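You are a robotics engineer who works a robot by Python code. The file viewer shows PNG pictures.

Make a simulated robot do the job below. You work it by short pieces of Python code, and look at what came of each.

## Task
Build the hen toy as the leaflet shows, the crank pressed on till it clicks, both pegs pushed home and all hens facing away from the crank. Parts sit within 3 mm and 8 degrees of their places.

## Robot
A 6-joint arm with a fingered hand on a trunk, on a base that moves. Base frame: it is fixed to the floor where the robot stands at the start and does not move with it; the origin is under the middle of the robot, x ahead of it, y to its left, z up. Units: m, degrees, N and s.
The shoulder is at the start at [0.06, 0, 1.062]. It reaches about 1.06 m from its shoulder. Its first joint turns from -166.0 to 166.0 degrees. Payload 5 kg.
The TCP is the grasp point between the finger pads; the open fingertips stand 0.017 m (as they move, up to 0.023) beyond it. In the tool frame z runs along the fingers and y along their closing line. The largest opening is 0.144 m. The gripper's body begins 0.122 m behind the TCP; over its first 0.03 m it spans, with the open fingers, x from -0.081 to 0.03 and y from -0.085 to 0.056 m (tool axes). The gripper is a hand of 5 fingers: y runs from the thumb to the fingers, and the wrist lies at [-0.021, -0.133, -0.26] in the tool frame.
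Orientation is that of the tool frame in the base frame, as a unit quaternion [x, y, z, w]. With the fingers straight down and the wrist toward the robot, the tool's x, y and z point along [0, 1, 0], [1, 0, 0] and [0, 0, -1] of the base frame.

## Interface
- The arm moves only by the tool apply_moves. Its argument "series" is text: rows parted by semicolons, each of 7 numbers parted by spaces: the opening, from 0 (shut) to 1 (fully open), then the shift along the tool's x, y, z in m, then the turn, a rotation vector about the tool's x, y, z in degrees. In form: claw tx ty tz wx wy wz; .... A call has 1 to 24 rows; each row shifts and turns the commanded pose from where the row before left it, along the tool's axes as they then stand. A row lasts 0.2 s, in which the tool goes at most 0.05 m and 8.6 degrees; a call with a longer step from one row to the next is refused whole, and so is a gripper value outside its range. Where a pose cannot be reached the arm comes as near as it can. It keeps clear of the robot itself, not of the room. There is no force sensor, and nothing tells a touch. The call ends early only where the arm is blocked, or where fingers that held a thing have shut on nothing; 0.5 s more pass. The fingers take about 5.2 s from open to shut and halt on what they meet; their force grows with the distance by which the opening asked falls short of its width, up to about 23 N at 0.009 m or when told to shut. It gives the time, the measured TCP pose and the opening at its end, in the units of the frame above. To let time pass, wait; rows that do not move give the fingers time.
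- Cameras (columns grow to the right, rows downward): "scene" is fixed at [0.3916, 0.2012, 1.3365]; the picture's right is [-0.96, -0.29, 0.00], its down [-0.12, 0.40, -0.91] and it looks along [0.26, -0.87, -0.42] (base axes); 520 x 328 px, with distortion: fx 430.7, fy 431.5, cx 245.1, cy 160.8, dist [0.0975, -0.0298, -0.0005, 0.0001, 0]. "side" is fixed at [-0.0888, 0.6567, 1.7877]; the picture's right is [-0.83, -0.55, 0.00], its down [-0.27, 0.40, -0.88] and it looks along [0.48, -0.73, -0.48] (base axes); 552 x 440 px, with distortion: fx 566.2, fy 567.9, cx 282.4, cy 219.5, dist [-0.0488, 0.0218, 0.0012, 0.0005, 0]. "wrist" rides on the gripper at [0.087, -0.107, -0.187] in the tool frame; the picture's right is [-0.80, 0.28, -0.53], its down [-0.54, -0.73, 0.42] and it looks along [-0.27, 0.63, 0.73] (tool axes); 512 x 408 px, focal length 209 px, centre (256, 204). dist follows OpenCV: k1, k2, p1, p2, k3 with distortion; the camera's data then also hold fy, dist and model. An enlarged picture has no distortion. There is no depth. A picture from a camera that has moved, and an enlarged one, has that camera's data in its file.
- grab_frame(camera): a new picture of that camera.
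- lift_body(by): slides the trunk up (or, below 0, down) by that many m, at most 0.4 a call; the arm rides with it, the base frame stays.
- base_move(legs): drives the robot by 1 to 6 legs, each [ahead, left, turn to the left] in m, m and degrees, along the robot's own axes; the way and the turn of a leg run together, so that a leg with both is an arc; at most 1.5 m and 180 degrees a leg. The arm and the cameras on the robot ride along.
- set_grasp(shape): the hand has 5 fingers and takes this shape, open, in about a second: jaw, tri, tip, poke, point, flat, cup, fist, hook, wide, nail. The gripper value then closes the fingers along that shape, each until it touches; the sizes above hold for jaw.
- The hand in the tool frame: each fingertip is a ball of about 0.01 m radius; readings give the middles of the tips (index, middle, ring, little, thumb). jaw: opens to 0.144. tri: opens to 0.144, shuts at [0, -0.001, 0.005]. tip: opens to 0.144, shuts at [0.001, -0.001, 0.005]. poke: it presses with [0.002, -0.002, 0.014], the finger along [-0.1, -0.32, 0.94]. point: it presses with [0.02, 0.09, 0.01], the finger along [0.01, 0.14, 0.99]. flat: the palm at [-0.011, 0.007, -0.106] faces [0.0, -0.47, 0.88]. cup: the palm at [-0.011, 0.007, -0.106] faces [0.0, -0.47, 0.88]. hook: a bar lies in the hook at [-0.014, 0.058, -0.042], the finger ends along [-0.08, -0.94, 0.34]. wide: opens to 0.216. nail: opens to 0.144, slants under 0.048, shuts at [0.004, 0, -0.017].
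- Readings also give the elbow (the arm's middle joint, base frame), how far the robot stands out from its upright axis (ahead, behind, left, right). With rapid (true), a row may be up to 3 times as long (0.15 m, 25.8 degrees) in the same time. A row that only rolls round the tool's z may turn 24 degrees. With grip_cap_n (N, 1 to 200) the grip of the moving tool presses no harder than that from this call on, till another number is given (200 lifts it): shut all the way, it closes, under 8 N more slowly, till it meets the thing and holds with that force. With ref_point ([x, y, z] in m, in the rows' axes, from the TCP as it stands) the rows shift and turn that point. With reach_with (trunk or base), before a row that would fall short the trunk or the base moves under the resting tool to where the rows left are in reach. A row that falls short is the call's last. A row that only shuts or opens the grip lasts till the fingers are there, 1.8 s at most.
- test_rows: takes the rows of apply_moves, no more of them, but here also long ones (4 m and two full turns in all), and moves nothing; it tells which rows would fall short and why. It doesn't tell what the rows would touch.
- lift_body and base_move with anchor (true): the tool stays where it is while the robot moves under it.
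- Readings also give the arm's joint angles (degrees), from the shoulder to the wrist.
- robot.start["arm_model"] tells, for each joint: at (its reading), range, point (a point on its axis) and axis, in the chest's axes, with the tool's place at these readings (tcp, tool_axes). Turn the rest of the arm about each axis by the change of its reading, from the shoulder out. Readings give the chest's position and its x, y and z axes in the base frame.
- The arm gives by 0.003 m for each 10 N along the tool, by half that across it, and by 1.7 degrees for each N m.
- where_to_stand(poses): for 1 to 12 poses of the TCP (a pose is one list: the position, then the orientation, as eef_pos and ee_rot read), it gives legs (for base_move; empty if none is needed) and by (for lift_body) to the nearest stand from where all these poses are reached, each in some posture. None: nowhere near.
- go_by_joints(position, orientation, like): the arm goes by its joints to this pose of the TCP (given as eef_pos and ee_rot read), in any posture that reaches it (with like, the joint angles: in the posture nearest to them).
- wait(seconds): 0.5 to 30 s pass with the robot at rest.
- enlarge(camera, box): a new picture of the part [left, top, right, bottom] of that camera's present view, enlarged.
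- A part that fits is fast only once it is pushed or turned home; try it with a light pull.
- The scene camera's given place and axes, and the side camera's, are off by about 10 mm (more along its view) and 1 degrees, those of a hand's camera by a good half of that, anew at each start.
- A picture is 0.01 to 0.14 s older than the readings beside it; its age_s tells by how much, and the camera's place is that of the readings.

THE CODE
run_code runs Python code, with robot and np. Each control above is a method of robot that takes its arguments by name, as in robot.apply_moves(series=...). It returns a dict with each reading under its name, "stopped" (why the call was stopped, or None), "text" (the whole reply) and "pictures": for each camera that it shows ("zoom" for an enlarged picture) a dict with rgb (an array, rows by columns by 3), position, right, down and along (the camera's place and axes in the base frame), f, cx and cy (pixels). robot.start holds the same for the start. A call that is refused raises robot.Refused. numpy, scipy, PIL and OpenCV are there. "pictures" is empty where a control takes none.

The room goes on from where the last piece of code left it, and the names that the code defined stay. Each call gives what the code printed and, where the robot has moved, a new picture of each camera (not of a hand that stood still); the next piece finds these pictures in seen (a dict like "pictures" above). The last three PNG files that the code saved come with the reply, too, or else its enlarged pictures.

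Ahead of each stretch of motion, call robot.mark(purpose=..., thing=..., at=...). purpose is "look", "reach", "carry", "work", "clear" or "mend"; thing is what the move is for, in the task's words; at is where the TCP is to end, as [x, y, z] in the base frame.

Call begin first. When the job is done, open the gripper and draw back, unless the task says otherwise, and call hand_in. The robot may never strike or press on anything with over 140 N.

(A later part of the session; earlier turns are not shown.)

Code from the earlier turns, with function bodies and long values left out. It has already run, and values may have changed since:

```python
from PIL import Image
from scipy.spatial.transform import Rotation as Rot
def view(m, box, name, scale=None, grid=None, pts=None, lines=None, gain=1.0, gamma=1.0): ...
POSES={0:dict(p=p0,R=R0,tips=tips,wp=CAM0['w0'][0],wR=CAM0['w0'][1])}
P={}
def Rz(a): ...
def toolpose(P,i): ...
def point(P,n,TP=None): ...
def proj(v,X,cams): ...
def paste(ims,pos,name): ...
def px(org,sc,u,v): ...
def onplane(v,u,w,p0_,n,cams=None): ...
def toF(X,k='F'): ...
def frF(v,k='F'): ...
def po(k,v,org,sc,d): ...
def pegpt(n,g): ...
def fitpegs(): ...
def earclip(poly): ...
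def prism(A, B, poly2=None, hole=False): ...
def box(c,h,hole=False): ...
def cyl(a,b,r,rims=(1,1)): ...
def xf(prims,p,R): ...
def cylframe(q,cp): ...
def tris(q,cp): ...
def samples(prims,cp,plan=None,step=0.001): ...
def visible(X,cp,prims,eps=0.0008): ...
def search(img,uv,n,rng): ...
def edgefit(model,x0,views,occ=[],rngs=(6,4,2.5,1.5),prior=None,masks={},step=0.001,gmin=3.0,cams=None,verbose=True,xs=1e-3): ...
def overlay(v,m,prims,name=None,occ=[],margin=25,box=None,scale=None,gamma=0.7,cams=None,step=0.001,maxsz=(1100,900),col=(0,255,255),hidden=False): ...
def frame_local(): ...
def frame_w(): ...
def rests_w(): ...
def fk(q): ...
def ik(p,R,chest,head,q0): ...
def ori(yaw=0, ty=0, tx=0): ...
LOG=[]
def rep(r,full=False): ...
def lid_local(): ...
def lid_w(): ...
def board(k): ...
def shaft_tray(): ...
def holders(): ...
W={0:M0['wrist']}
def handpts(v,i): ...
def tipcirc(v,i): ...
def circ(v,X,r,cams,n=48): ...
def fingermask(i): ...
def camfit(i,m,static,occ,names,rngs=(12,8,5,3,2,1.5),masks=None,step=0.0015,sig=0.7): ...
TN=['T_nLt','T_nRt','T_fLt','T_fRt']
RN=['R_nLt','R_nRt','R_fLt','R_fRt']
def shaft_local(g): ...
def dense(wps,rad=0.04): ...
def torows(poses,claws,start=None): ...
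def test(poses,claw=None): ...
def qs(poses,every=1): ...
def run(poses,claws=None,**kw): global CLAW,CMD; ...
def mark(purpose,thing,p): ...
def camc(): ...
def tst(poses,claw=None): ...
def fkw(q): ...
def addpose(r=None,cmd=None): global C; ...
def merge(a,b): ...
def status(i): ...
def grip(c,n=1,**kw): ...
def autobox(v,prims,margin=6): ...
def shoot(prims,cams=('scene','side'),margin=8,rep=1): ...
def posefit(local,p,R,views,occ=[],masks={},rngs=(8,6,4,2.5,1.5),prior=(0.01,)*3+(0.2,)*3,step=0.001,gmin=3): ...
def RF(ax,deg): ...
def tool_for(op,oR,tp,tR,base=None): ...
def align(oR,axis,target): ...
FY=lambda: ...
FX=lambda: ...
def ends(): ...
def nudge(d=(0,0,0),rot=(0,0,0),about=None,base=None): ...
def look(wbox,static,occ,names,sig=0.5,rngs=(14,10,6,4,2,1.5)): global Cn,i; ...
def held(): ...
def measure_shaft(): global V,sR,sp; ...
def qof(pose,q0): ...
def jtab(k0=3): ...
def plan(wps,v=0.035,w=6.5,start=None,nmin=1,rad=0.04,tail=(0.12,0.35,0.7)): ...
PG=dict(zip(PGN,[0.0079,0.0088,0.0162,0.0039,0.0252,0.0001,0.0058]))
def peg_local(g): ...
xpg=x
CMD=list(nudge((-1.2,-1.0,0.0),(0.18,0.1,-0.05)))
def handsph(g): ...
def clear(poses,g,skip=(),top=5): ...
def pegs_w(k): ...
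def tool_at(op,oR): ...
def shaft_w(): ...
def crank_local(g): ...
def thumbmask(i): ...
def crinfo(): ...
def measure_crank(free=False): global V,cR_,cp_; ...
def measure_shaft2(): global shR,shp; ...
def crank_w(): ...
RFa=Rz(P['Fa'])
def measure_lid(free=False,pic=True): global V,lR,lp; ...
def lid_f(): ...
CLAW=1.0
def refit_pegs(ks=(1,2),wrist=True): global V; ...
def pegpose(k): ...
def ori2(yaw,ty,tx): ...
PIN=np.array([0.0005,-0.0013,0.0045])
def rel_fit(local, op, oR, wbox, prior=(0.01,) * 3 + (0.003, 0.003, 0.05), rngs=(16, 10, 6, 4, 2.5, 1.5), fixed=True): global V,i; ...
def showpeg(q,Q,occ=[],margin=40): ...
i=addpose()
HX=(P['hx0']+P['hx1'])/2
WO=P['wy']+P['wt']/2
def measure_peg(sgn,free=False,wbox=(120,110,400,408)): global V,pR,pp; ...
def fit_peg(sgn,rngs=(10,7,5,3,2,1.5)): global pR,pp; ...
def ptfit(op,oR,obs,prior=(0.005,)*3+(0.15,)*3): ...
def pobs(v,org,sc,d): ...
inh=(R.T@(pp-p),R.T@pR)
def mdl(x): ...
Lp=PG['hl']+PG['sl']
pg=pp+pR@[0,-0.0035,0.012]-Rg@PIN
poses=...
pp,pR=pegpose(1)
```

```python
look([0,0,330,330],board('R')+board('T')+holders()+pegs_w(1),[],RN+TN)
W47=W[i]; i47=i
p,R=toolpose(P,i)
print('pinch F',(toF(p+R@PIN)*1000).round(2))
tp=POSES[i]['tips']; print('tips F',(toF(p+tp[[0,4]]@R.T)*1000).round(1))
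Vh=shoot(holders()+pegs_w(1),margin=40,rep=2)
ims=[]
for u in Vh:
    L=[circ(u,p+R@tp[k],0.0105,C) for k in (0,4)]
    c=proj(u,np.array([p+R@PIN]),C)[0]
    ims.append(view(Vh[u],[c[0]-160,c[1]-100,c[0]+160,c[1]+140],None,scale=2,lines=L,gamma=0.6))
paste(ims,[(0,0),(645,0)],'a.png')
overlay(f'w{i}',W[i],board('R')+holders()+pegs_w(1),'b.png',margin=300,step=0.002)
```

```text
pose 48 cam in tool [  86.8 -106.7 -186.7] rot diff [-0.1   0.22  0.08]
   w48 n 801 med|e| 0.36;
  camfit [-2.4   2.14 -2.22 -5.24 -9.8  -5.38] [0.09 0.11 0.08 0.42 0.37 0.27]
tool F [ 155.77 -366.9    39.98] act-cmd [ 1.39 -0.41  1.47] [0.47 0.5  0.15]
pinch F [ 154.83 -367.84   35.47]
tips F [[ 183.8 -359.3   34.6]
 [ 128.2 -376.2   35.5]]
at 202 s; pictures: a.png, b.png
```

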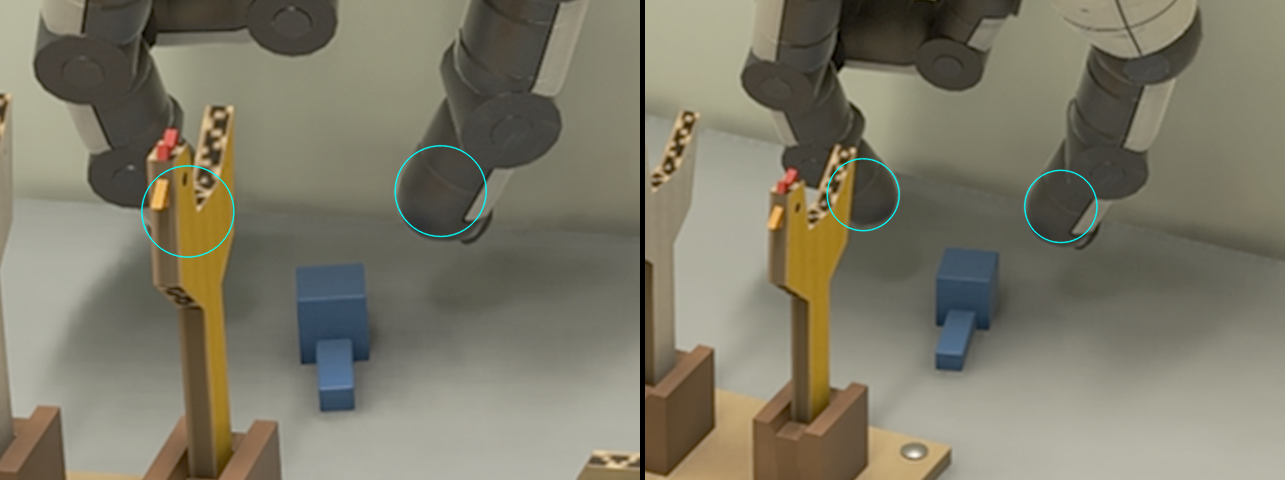

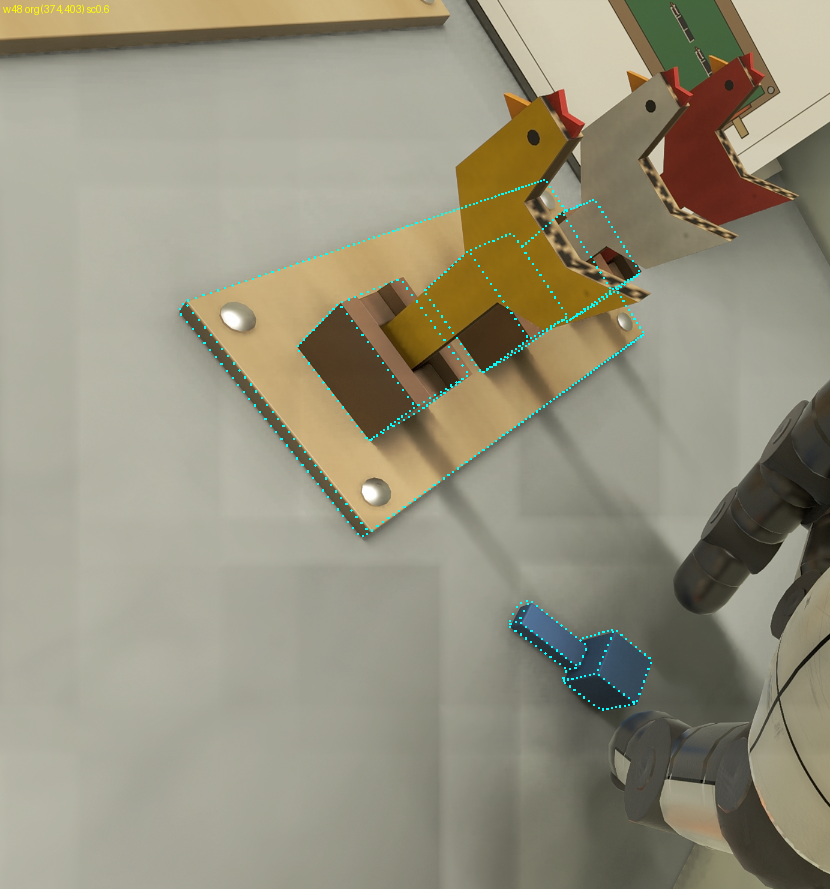

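```python
tgt=nudge((-1.1,0.4,-22.5))
run(plan([tgt],v=0.012,nmin=4),0.25)
look([0,0,330,330],board('R')+board('T')+holders()+pegs_w(1),[],RN+TN)
p,R=toolpose(P,i)
print('pinch in peg',(pR.T@(p+R@PIN-pp)*1000).round(2))
tp=POSES[i]['tips']; print('tips in peg',((p+tp[[0,4]]@R.T-pp)@pR*1000).round(1))
def tipview(prims,margin=30):
    p,R=toolpose(P,i); tp=POSES[i]['tips']
    Vh=shoot(prims,margin=margin,rep=1); Vh[f'w{i}']=W[i]
    ims=[]
    for u in Vh:
        L=[circ(u,p+R@tp[k],0.0105,C) for k in (0,4)]
        c=proj(u,np.array([p+R@PIN]),C)[0]
        s=1 if u[0]=='s' else 1.5
        ims.append(view(Vh[u],[c[0]-130*s,c[1]-130*s,c[0]+130*s,c[1]+130*s],None,scale=1.7/s,lines=L,gamma=0.6))
    paste(ims,[(0,0),(447,0),(894,0)],'a.png')
tipview(pegs_w(1))
```

```text
t 203.2 stop None F [ 153.9 -366.7   18.5] gap 0.0379 q [34.9, 38.8, 0.0, 68.1, 22.9, 53.3, -97.5] chest [0.0964, -0.4403, 0.9018]
   tips [[1.1, 28.9, 6.1], [-13.4, -5.6, -66.8], [-36.2, -9.9, -78.4], [-51.6, -12.6, -88.1], [-0.1, -29.3, 4.4]]
   rows 5 read-cmd [ 0.6 -0.6  2.5] [ 0.03  0.12 -0.08]
pose 49 cam in tool [  87.2 -106.9 -187.6] rot diff [ 0.08  0.02 -0.09]
   w49 n 734 med|e| 0.34;
  camfit [-1.15  0.94 -1.87 -3.6  -8.25 -4.2 ] [0.08 0.11 0.08 0.44 0.35 0.29]
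tool F [ 154.06 -366.34   19.1 ] act-cmd [ 0.78 -0.25  3.08] [0.34 0.57 0.12]
pinch in peg [-0.27 -3.34 14.58]
tips in peg [[ 30.   -3.1  13.7]
 [-28.3  -4.   14.1]]
at 203 s; pictures: scene, wrist, side, a.png
```

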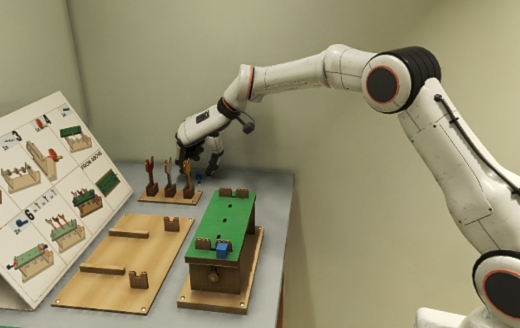

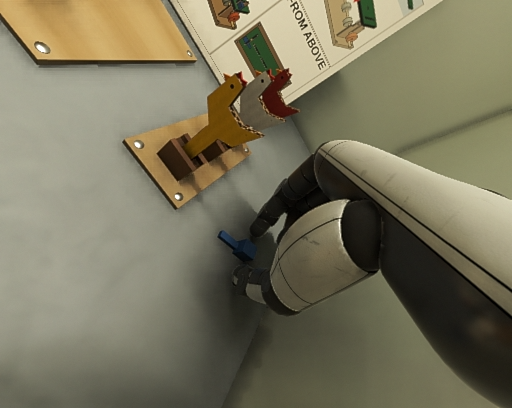

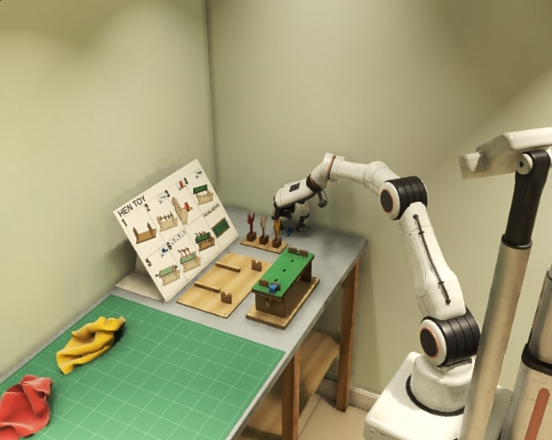

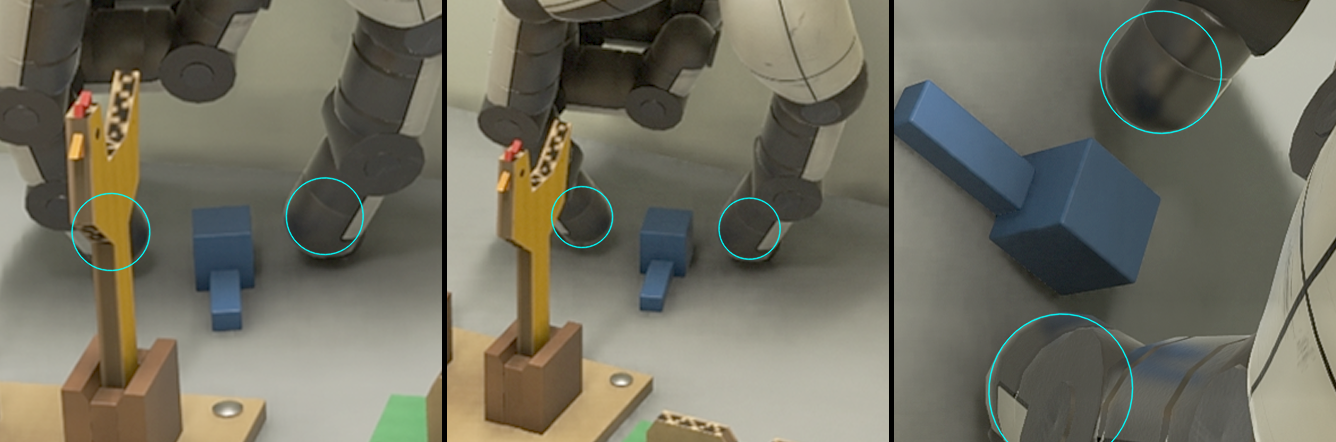

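```python
print('peg2 pinch in peg', (inh[1].T@(PIN-inh[0])*1000).round(2))
print(clear([tuple(CMD)],0.038))
p,R=toolpose(P,i); tp=POSES[i]['tips']
Vh=shoot(pegs_w(1),margin=30,rep=3); Vh[f'w{i}']=W[i]
ims=[]
for u in Vh:
    th=p+R@tp[4]; f=th.copy(); f[2]=frF([0,0,0])[2]
    c=proj(u,np.array([th,f]),C); s=1 if u[0]=='s' else 2
    ims.append(view(Vh[u],[c[0,0]-50*s,c[0,1]-40*s,c[0,0]+50*s,c[0,1]+60*s],None,scale=4.4/s,pts={'foot':c[1],'c':c[0]},gamma=0.5))
paste(ims,[(0,0),(447,0),(894,0)],'a.png')
```

```text
peg2 pinch in peg [ 6.13 -4.84 13.14]
table -1 (thumb,row0); peg1 1 (thumb,row0); wall 14 (wrist,row0); white 29 (index,row0); ochre 30 (palm1,row0)
at 203 s; pictures: a.png
```

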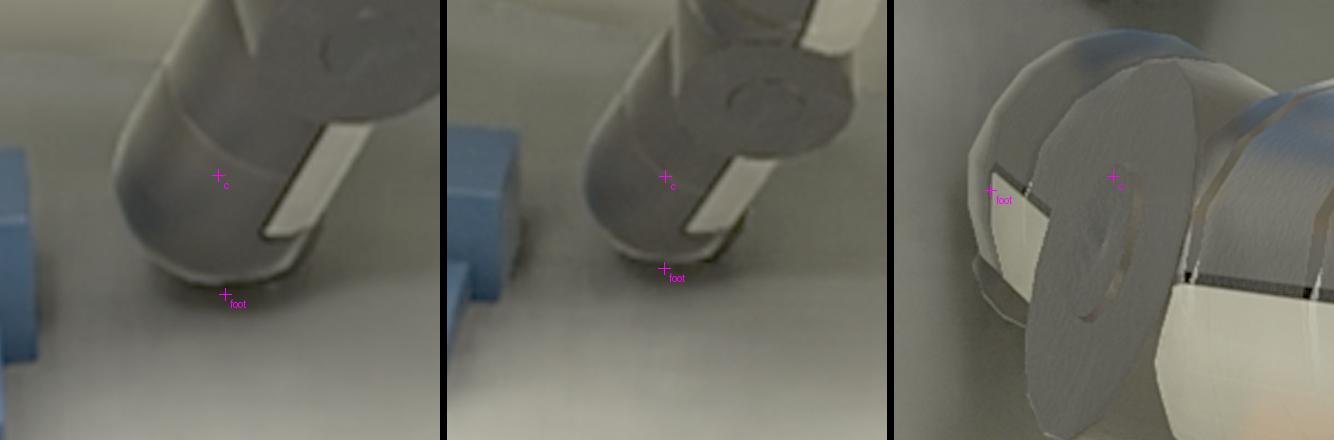

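```python
grip(0,1,grip_cap_n=15)
look([0,0,330,330],board('R')+board('T')+holders(),[],RN+TN)
p,R=toolpose(P,i)
v=f'w{i}'
V=shoot(xf(peg_local(PG),pp,pR),margin=14,rep=2); V[v]=W[i]
fit_peg(-1)
print('pinch in peg',(pR.T@(p+R@PIN-pp)*1000).round(2))
tp=POSES[i]['tips']; print('tips in peg',((p+tp[[0,4]]@R.T-pp)@pR*1000).round(1))
```

```text
t 205.3 stop None F [ 154.7 -365.4   18.1] gap 0.0103 q [34.8, 38.9, 0.0, 68.0, 22.8, 53.2, -97.4] chest [0.0964, -0.4403, 0.9017]
   tips [[2.3, 11.9, 5.3], [-11.6, -5.1, -76.5], [-35.1, -10.0, -86.9], [-50.9, -10.1, -95.3], [-1.7, -19.0, 4.1]]
   rows 1 read-cmd [1.4 0.7 2.1] [ 0.11  0.05 -0.07]
pose 50 cam in tool [  86.8 -108.4 -186.7] rot diff [-0.07  0.19 -0.01]
   w50 n 683 med|e| 0.36;
  camfit [-0.68  1.65 -1.11 -6.74 -4.77  0.18] [0.09 0.1  0.09 0.4  0.47 0.3 ]
tool F [ 153.74 -366.41   17.75] act-cmd [ 0.46 -0.31  1.73] [ 0.51  0.36 -0.08]
   scene n 258 med|e| 0.56;   side n 286 med|e| 0.86;   w50 n 152 med|e| 0.44;
  pose F [ 151.51 -361.66    1.62] d [-0.94  2.34  1.62] [ 5.32 -2.29  5.02] sd [0.18 0.12 0.16] [0.34 0.66 0.29]
rot [ 4.97 -3.02 20.99] tip-hole [ 157.18 -234.92  -97.2 ] root-hole [ 166.32 -258.55  -99.11]
pinch in peg [-0.03 -4.87 12.03]
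tips in peg [[ 13.2  -4.6  10.3]
 [-17.8  -5.2  13.6]]
at 205 s; pictures: scene, wrist, side, a.png
```

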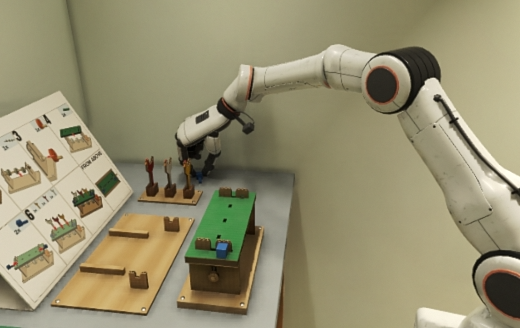

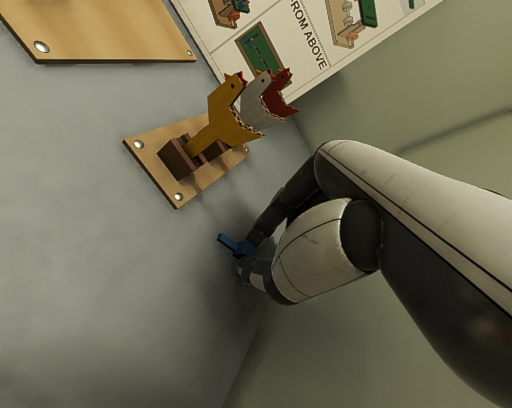

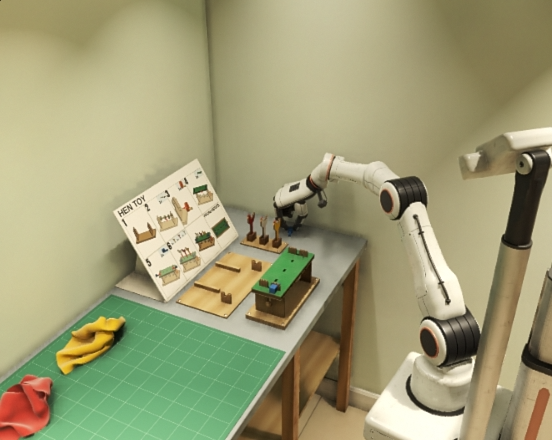

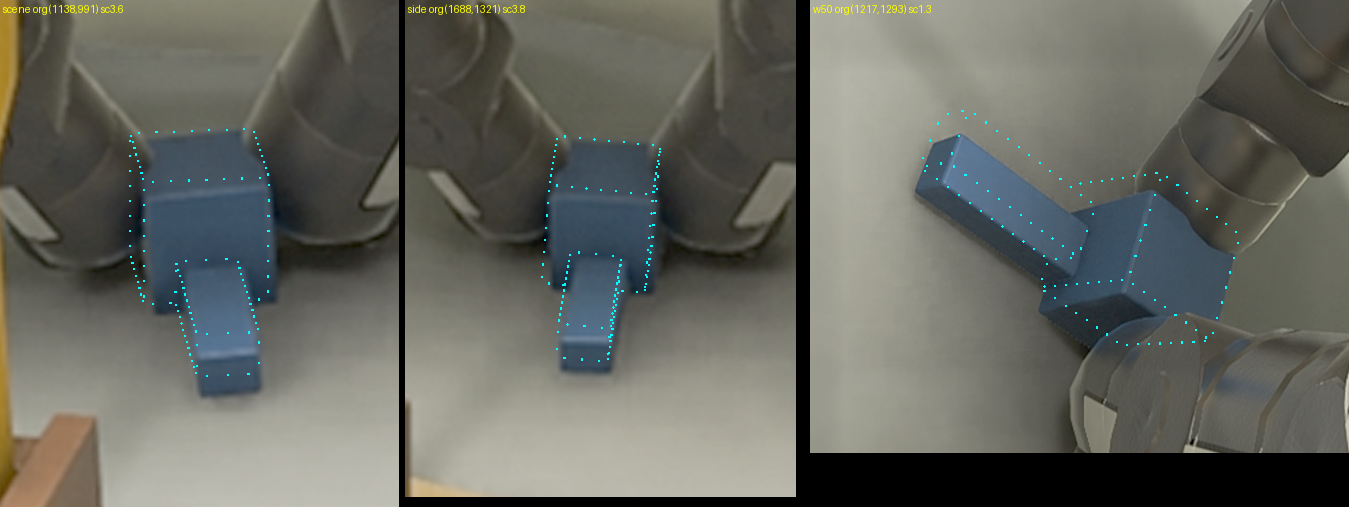

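```python
pp=frF([0.1495,-0.3635,0]); pR=Rz(P['Fa']+np.radians(23))
fit_peg(-1,rngs=(14,10,7,5,3,2,1.5))
print('pinch in peg',(pR.T@(p+R@PIN-pp)*1000).round(2))
tp=POSES[i]['tips']; print('tips in peg',((p+tp[[0,4]]@R.T-pp)@pR*1000).round(1))
```

```text
scene n 338 med|e| 0.34;   side n 346 med|e| 0.8;   w50 n 326 med|e| 0.32;
  pose F [ 151.02 -365.48   -1.61] d [ 1.52 -1.98 -1.61] [ 0.84  1.23 -3.69] sd [0.1  0.08 0.11] [0.22 0.28 0.18]
rot [ 1.07  1.04 19.31] tip-hole [ 157.69 -238.28 -102.28] root-hole [ 166.09 -262.25 -102.82]
pinch in peg [ 0.85 -2.02 14.89]
tips in peg [[ 14.2  -1.3  14.3]
 [-17.   -3.   15. ]]
at 205 s; pictures: a.png
```

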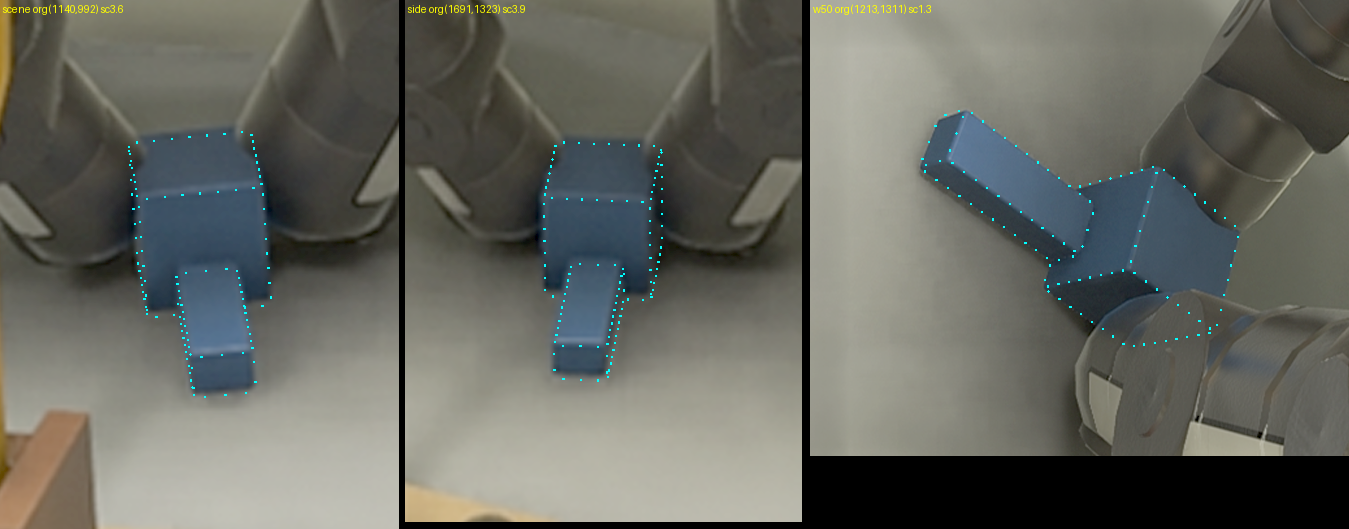

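```python
q,Q=posefit(peg_local(PG),pp,pR,{v:W[i]},masks={v:thumbmask(i)},prior=(0.002,)*3+(0.03,)*3,rngs=(4,3,2,1.5),step=0.0006,gmin=1.5)
inh=(R.T@(q-p),R.T@Q); print('pinch in peg',(inh[1].T@(PIN-inh[0])*1000).round(2), np.degrees(Rot.from_matrix(RFa.T@Q).as_euler('ZYX')))
home=tool_at(frF([HX,-WO-PG['hl'],0.102]),RFa)
so=tool_at(frF([HX,-WO-Lp-0.008,0.108]),RFa)
print(toF(home[0]),toF(so[0]))
a=(CMD[0]+[0,0,0.06],CMD[1],0.04)
b=(frF([0.06,-0.30,0.135]),so[1],0.06)
c=(so[0]+FY()*-0.03+[0,0,0.015],so[1],0.03)
poses=plan([a,b,c,so],v=0.032)
print(len(poses),tst(poses)); print(clear(poses,0.012,skip=('peg1','table'))); print(qs(poses,3))
for k,(p_,R_) in enumerate(poses): print(k,(toF(p_+R_@inh[0])*1000).round(1))
print(clear([home],0.010,skip=('peg1',)))
```

```text
w50 n 331 med|e| 0.32;
  pose F [ 151.   -365.46   -1.6 ] d [-0.02  0.02  0.01] [0.02 0.02 0.03] sd [0.28 0.21 0.3 ] [0.31 0.32 0.22]
pinch in peg [ 0.86 -2.05 14.88] [19.3564  0.8527  1.2523]
[-0.016  -0.1051  0.1214] [-0.016  -0.1385  0.1274]
15 every row is in reach
wall 14 (wrist,row0); lid 18 (thumb,row14); tab2 30 (thumb,row14); white 33 (index,row0); ochre 36 (palm1,row0)
[[ 34.  39.  68.  22.  54. -97.   0.]
 [ 34.  29.  73.  17.  54. -88.   0.]
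 [ 31.  11.  93.   9.  43. -65.   0.]
 [ 27.  -2. 107.   6.  40. -57.   0.]
 [ 21. -13. 118.  -1.  38. -46.   0.]]
0 [ 150.7 -365.3    6.6]
1 [ 150.7 -365.3   26.6]
2 [ 144.  -360.6   54.9]
3 [ 125.8 -347.4   72.5]
4 [ 104.2 -331.9   86.2]
5 [  83.  -315.1   98.9]
6 [  63.  -295.1  108.8]
7 [  44.6 -272.4  115.3]
8 [  28.4 -247.4  118.5]
9 [  13.4 -221.5  119.9]
10 [  -1.6 -195.6  121.4]
11 [ -15.3 -169.1  121.4]
12 [ -18.  -149.7  114.3]
13 [ -18.  -140.4  109.6]
14 [ -18.  -137.1  108. ]
tab2 -3 (thumb,row0); lid 3 (thumb,row0); W2 19 (thumb,row0); crank 31 (thumb,row0); stub 46 (index,row0)
at 205 s; pictures: scene, wrist, side
```

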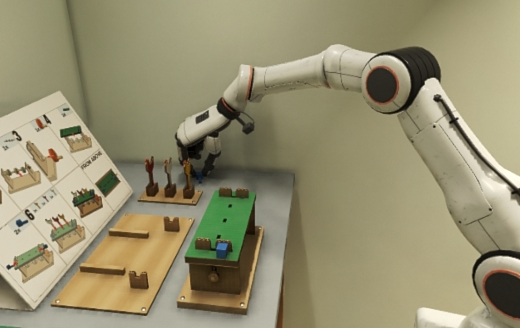

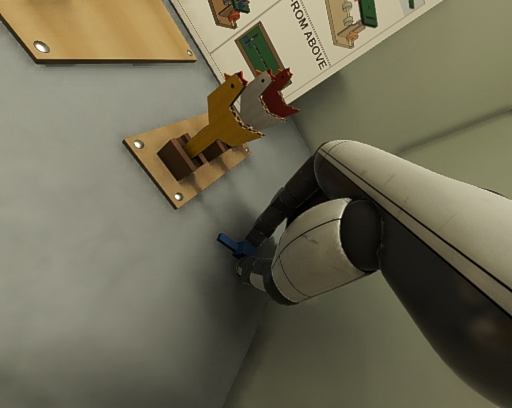

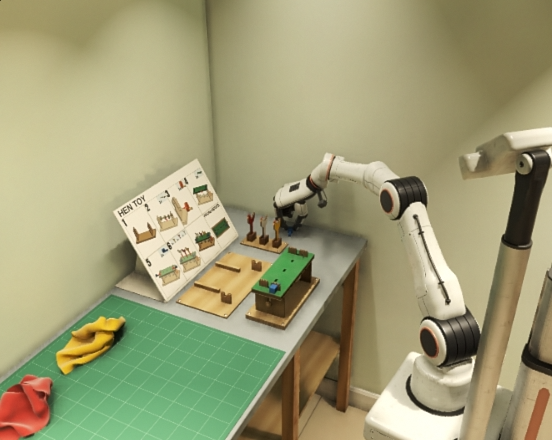

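```python
mark('carry','peg',home[0])
run(poses,0)
measure_peg(-1)
p,R=toolpose(P,i); print('pinch in peg',(pR.T@(p+R@PIN-pp)*1000).round(2))
```

```text
t 208.9 stop None F [ -16.6 -136.8  128.6] gap 0.0076 q [19.4, -13.7, 0.0, 119.8, -3.0, 36.9, -42.3] chest [0.0955, -0.4396, 0.9022]
   tips [[2.2, 13.7, 7.0], [-11.9, -2.3, -83.9], [-34.8, -6.5, -92.9], [-52.1, -8.2, -99.9], [-0.1, -18.7, 3.7]]
   rows 15 read-cmd [-0.6  1.7  1.2] [-0.05 -0.01 -0.25]
pose 51 cam in tool [  86.6 -107.  -187.5] rot diff [0.03 0.12 0.02]
   w51 n 683 med|e| 0.3;
  camfit [ 0.13  1.31  1.55  0.37  3.61 -3.44] [0.06 0.09 0.08 0.5  0.2  0.31]
tool F [ -15.95 -137.93  127.78] act-cmd [0.07 0.59 0.37] [-0.08 -0.16 -0.04]
   scene n 250 med|e| 0.64;   side n 270 med|e| 1.06;   w51 n 301 med|e| 0.37;
  pose F [ -17.81 -134.78  108.62] d [0.07 1.79 0.25] [ 1.52  0.85 -2.62] sd [0.09 0.14 0.14] [0.24 0.28 0.21]
rot [ 1.43  0.69 -2.67] tip-hole [ 1.8  -5.69  8.06] root-hole [  0.61 -31.06   7.44]
pinch in peg [ 0.73 -3.42 14.74]
at 209 s; pictures: scene, wrist, side, a.png
```

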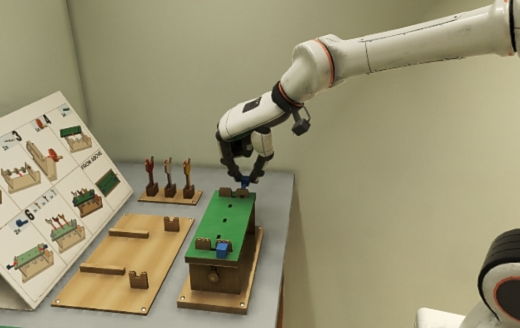

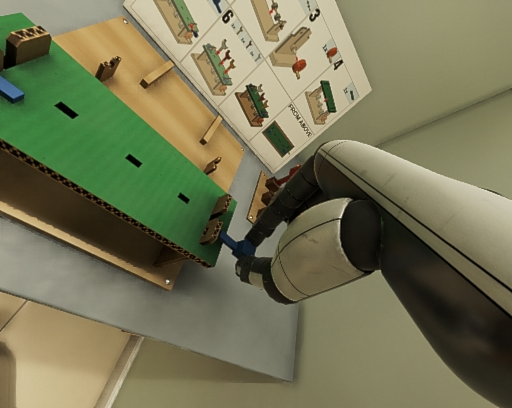

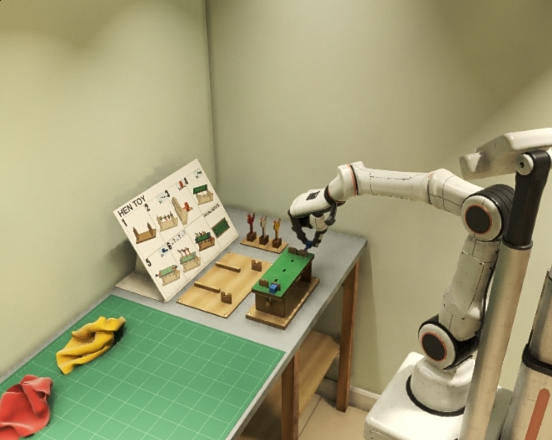

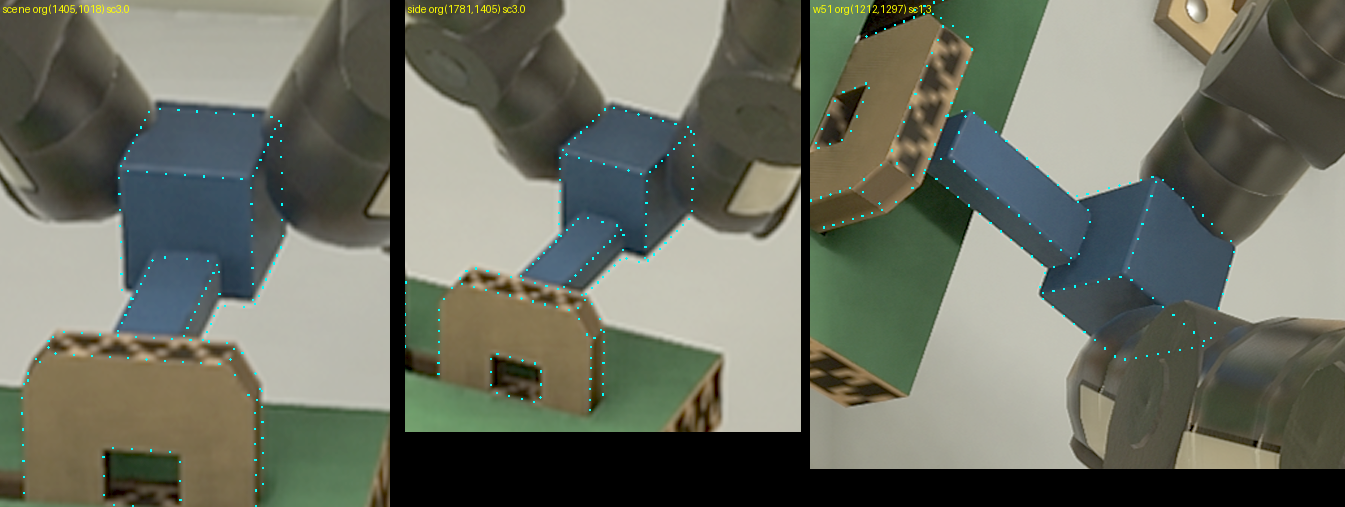

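```python
inh=(R.T@(pp-p),R.T@pR)
Rt=RFa@Rot.from_euler('x',0.6,degrees=True).as_matrix()
tipT=frF([HX,-WO-0.0025,0.1014+0.0010])
tgt=tool_for(pp,pR,tipT-Rt@[0,Lp,0],Rt)
run(plan([tgt],v=0.005,nmin=4),0)
measure_peg(-1)
p,R=toolpose(P,i); print('pinch in peg',(pR.T@(p+R@PIN-pp)*1000).round(2))
```

```text
t 210.8 stop None F [ -15.5 -134.7  122.3] gap 0.0097 q [19.8, -13.8, 0.0, 121.2, 1.3, 35.2, -47.7] chest [0.0955, -0.4396, 0.9022]
   tips [[1.6, 13.0, 6.8], [-11.9, -2.3, -83.9], [-34.8, -6.5, -92.9], [-52.1, -8.2, -99.9], [-1.0, -18.6, 4.0]]
   rows 5 read-cmd [0.8 0.3 1.4] [ 0.33  0.26 -0.4 ]
pose 52 cam in tool [  87.9 -107.8 -187. ] rot diff [0.   0.1  0.02]
   w52 n 685 med|e| 0.28;
  camfit [ 0.22  0.82  2.22  1.18  3.88 -3.43] [0.05 0.09 0.07 0.46 0.18 0.27]
tool F [ -15.25 -134.92  120.54] act-cmd [ 1.04  0.1  -0.37] [ 0.24  0.1  -0.19]
   scene n 156 med|e| 0.97;   side n 231 med|e| 0.85;   w52 n 246 med|e| 0.39;
  pose F [ -18.47 -131.55  103.26] d [-1.38  0.47  1.93] [-3.37  0.33 -1.77] sd [0.11 0.15 0.14] [0.28 0.35 0.25]
rot [-2.45  0.58 -1.94] tip-hole [ 0.69 -2.47  0.39] root-hole [ -0.16 -27.83   1.48]
pinch in peg [ 2.2  -4.6  12.58]
at 211 s; pictures: scene, wrist, side, a.png
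```

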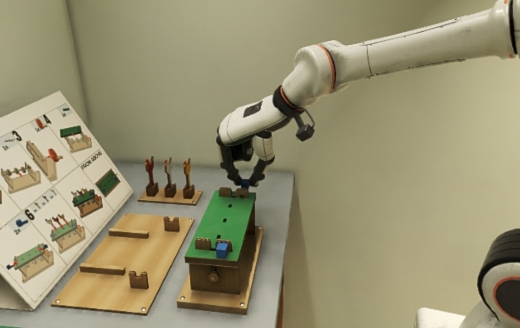

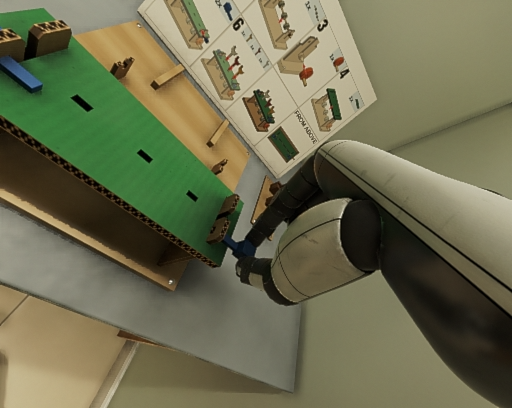

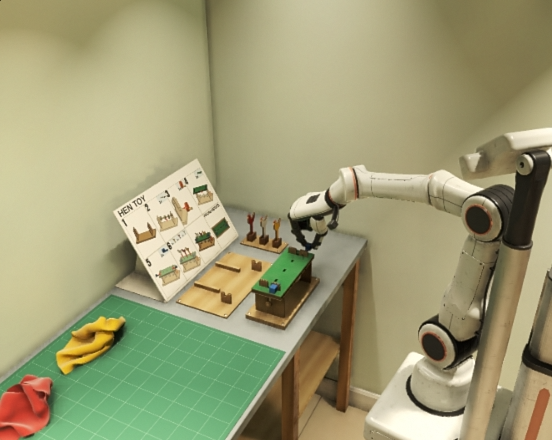

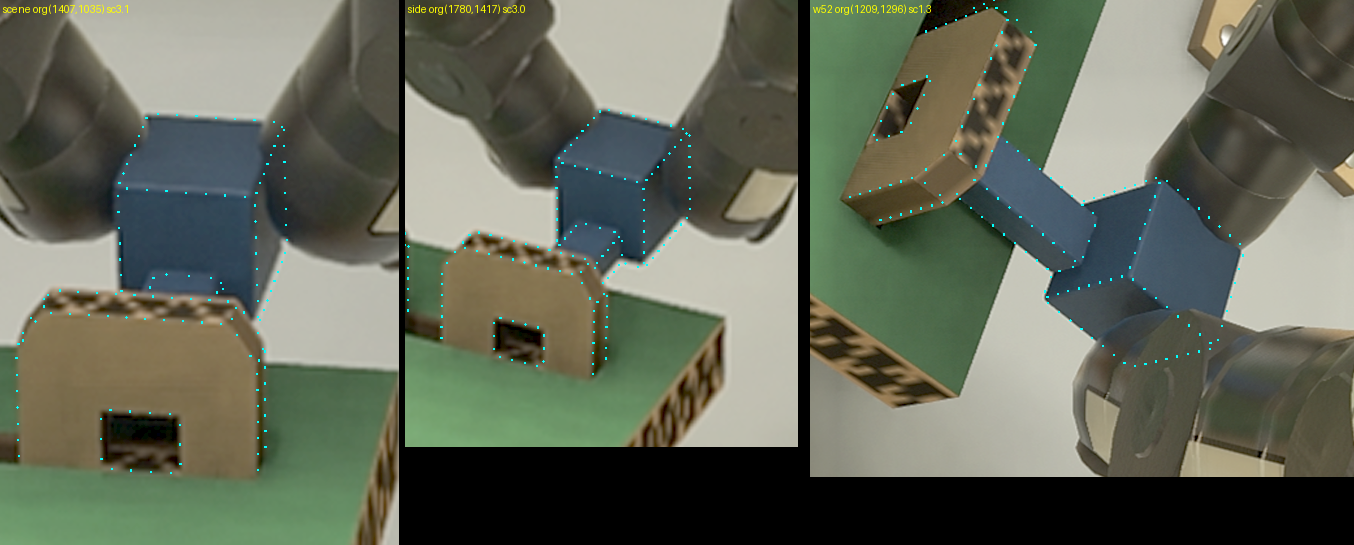

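```python
v=f'w{i}'
mk={u:[circ(u,point(P,f'tip{k}@{i}'),0.0095 if k==0 else 0.0112,C) for k in(0,4)] for u in('scene','side')}; mk[v]=thumbmask(i)
q,Q=posefit(peg_local(PG),*held(),V,masks=mk,occ=frame_w(),prior=(0.003,)*3+(0.004,)*3,rngs=(6,4,3,2,1.5),step=0.0006,gmin=1.5)
print('tip-hole',((toF(q+Q@[0,Lp,0])-[HX,-WO,0.1014])*1000).round(2))
ims=[overlay(u,V[u],xf(peg_local(PG),q,Q)+frame_w()[1:],occ=lid_f(),maxsz=(600,800),step=0.002,box=np.array(autobox(u,xf(peg_local(PG),q,Q),4))*6,gamma=0.5) for u in('scene','side')]
paste(ims,[(0,0),(605,0)],'a.png')
bx=[1300,1360,1580,1580]
A=np.array(view(W[i-1],bx,None,scale=2.3,gamma=0.55)); B=np.array(overlay(v,W[i],xf(peg_local(PG),q,Q),box=bx,scale=2.3,gamma=0.55,step=0.002))
paste([Image.fromarray((A//2+np.array(view(W[i],bx,None,scale=2.3,gamma=0.55))//2)),Image.fromarray(B)],[(0,0),(650,0)],'b.png')
print(PG)
```

```text
scene n 123 med|e| 0.57;   side n 183 med|e| 0.99;   w52 n 261 med|e| 0.4;
  pose F [ -17.59 -132.03  101.79] d [-0.5  -0.01  0.46] [0.01 0.   0.11] sd [0.11 0.15 0.16] [0.17 0.18 0.15]
tip-hole [ 0.45 -2.9   0.94]
{'hw': 0.00795, 'hl': 0.0089, 'hh': 0.0167, 'sw': np.float64(0.003907042175414664), 'sl': 0.0254, 'sz0': np.float64(0.00010813398489606721), 'sz1': np.float64(0.005750005023634823)}
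at 211 s; pictures: a.png, b.png
```

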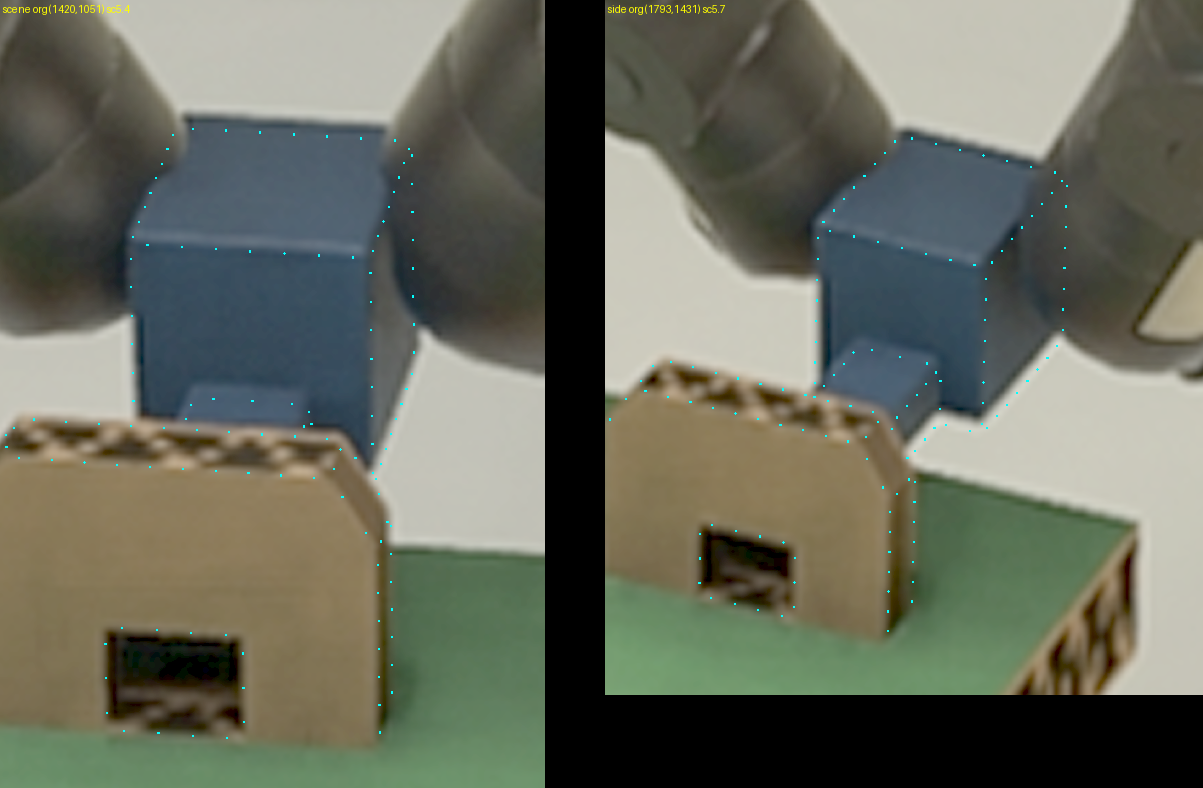

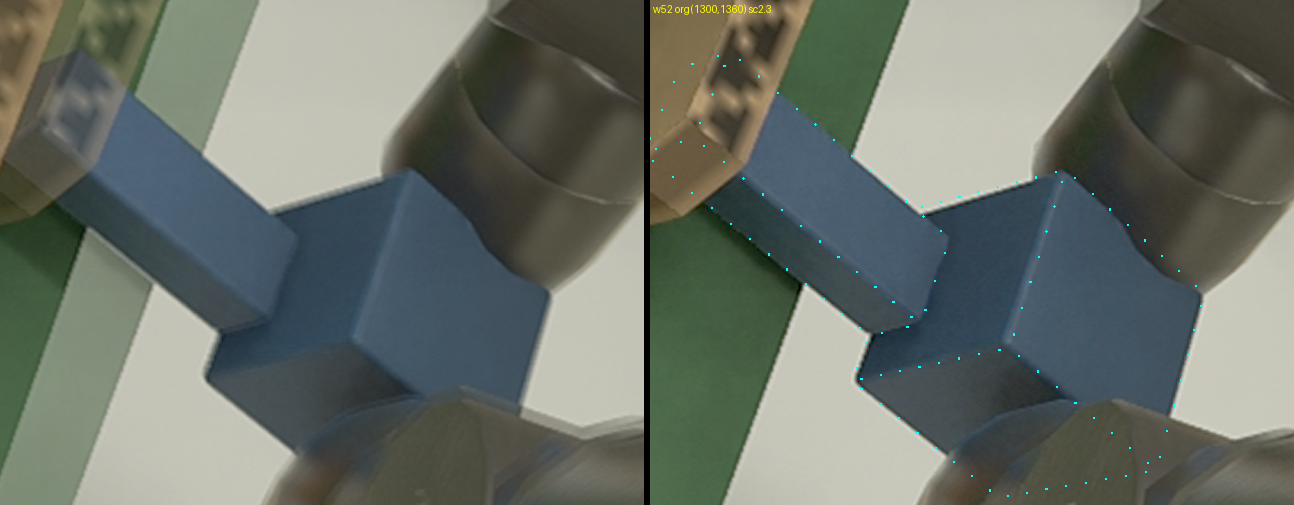

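```python
mark('work','peg',home[0])
b=tuple(CMD)
poses=[nudge((-0.4,0.8,-0.4),base=b),nudge((-0.5,2.0,-0.5),base=b),nudge((-0.5,4.0,-0.5),base=b),nudge((-0.5,6.5,-0.5),base=b),nudge((-0.5,8.5,-0.5),base=b),nudge((-0.5,9.3,-0.5),base=b)]
run(poses,0)
measure_peg(-1)
p,R=toolpose(P,i); print('pinch in peg',(pR.T@(p+R@PIN-pp)*1000).round(2))
```

```text
t 212.3 stop None F [ -15.  -125.2  120.2] gap 0.0097 q [18.6, -14.7, 0.0, 122.2, 0.4, 34.4, -46.0] chest [0.0955, -0.4395, 0.9022]
   tips [[1.6, 13.0, 6.8], [-11.9, -2.3, -83.9], [-34.8, -6.5, -92.9], [-52.1, -8.2, -99.9], [-1.0, -18.6, 4.0]]
   rows 6 read-cmd [ 1.8  0.5 -0.2] [-0.12 -0.05  0.05]
pose 53 cam in tool [  86.7 -108.2 -187.9] rot diff [ 0.16  0.13 -0.04]
   w53 n 715 med|e| 0.28;
  camfit [ 0.07  1.69  1.2  -0.67  2.96 -1.62] [0.05 0.09 0.07 0.47 0.17 0.27]
tool F [ -15.37 -126.53  119.62] act-cmd [ 1.42 -0.81 -0.78] [-0.02 -0.16  0.12]
   scene n 156 med|e| 0.45;   side n 212 med|e| 0.85;   w53 n 249 med|e| 0.41;
  pose F [ -17.85 -123.5   101.17] d [-0.71  0.23  0.78] [-0.3  -0.04  0.17] sd [0.1  0.11 0.12] [0.19 0.35 0.21]
rot [ 0.35 -0.04  0.33] tip-hole [-0.04  5.63 -0.01] root-hole [  0.11 -19.76  -0.17]
pinch in peg [ 1.45 -3.74 13.94]
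at 212 s; pictures: scene, wrist, side, a.png
```

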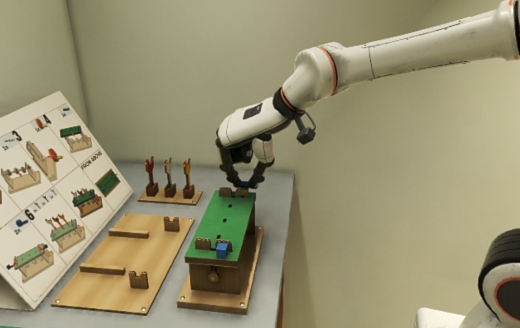

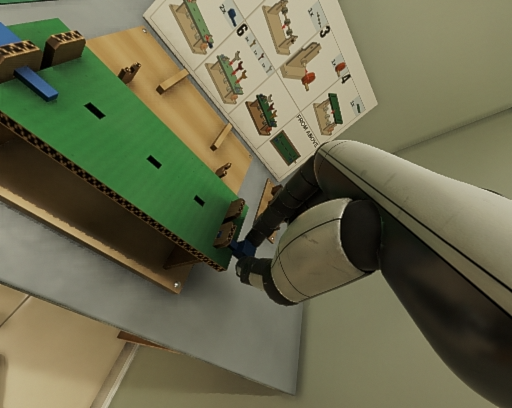

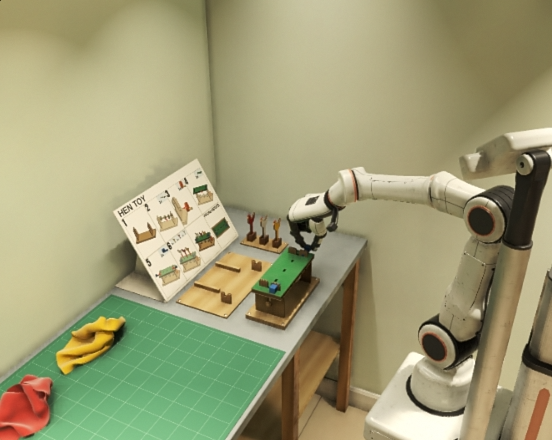

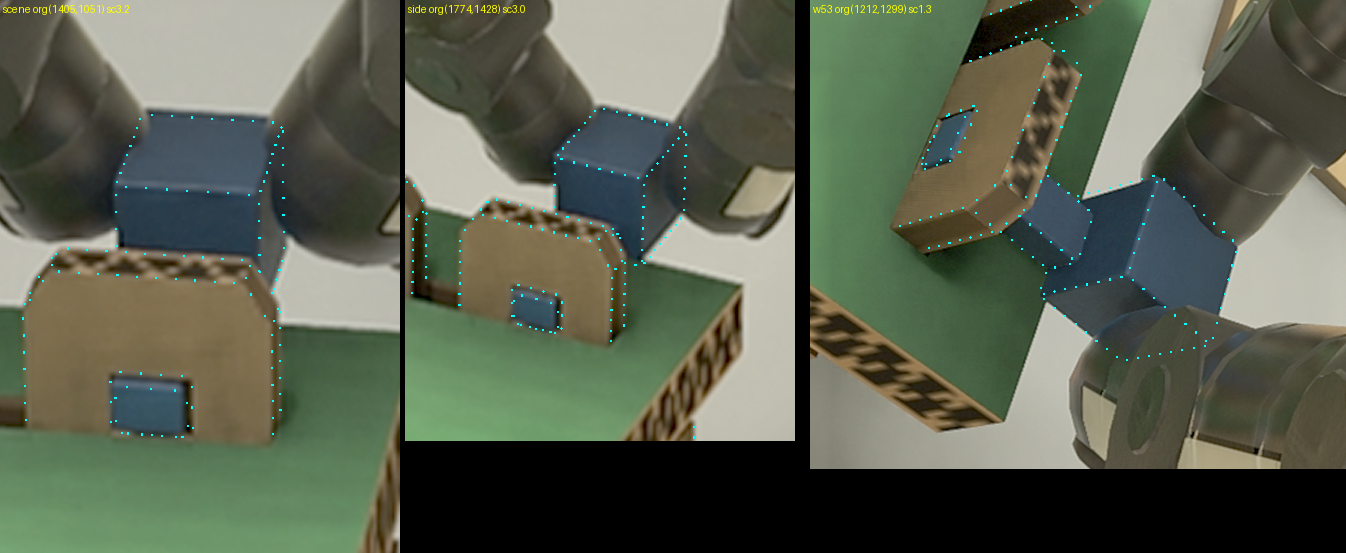

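```python
inh=(R.T@(pp-p),R.T@pR)
b=tuple(CMD)
poses=[nudge((-0.25*min(1,y/8),y,0.25*min(1,y/8)),base=b) for y in (1.5,4.5,8,11.5,14.5,17,18.8,20.2,21.2,21.8)]
run(poses,0)
measure_peg(-1)
p,R=toolpose(P,i); print('pinch in peg',(pR.T@(p+R@PIN-pp)*1000).round(2))
```

```text
t 214.8 stop None F [ -15.8 -104.2  120.4] gap 0.0087 q [15.4, -16.2, 0.0, 123.5, -4.1, 34.1, -39.6] chest [0.0955, -0.4398, 0.9022]
   tips [[0.8, 13.2, 5.4], [-11.9, -2.3, -83.9], [-34.8, -6.5, -92.9], [-52.1, -8.2, -99.9], [-1.8, -19.1, 4.5]]
   rows 10 read-cmd [ 1.2 -0.3 -0.2] [-0.12 -0.05  0.05]
pose 54 cam in tool [  86.  -107.4 -187.7] rot diff [ 0.03 -0.   -0.19]
   w54 n 755 med|e| 0.16;
  camfit [-0.24  1.85  1.21 -2.86  1.73 -1.27] [0.04 0.09 0.05 0.31 0.14 0.21]
tool F [ -15.7  -105.99  119.54] act-cmd [ 1.34 -2.07 -1.11] [ 0.04 -0.17  0.02]
   scene n 162 med|e| 0.92;   side n 174 med|e| 0.91;   w54 n 180 med|e| 0.19;
  pose F [ -18.04 -104.68  100.73] d [ 0.13 -1.75 -0.37] [ 1.46 -0.43  1.13] sd [0.14 0.12 0.14] [0.18 0.47 0.19]
rot [ 1.87 -0.48  1.36] tip-hole [-0.85 24.43  0.45] root-hole [-0.24 -0.95 -0.38]
pinch in peg [ 1.39 -1.65 14.33]
at 215 s; pictures: scene, wrist, side, a.png
```

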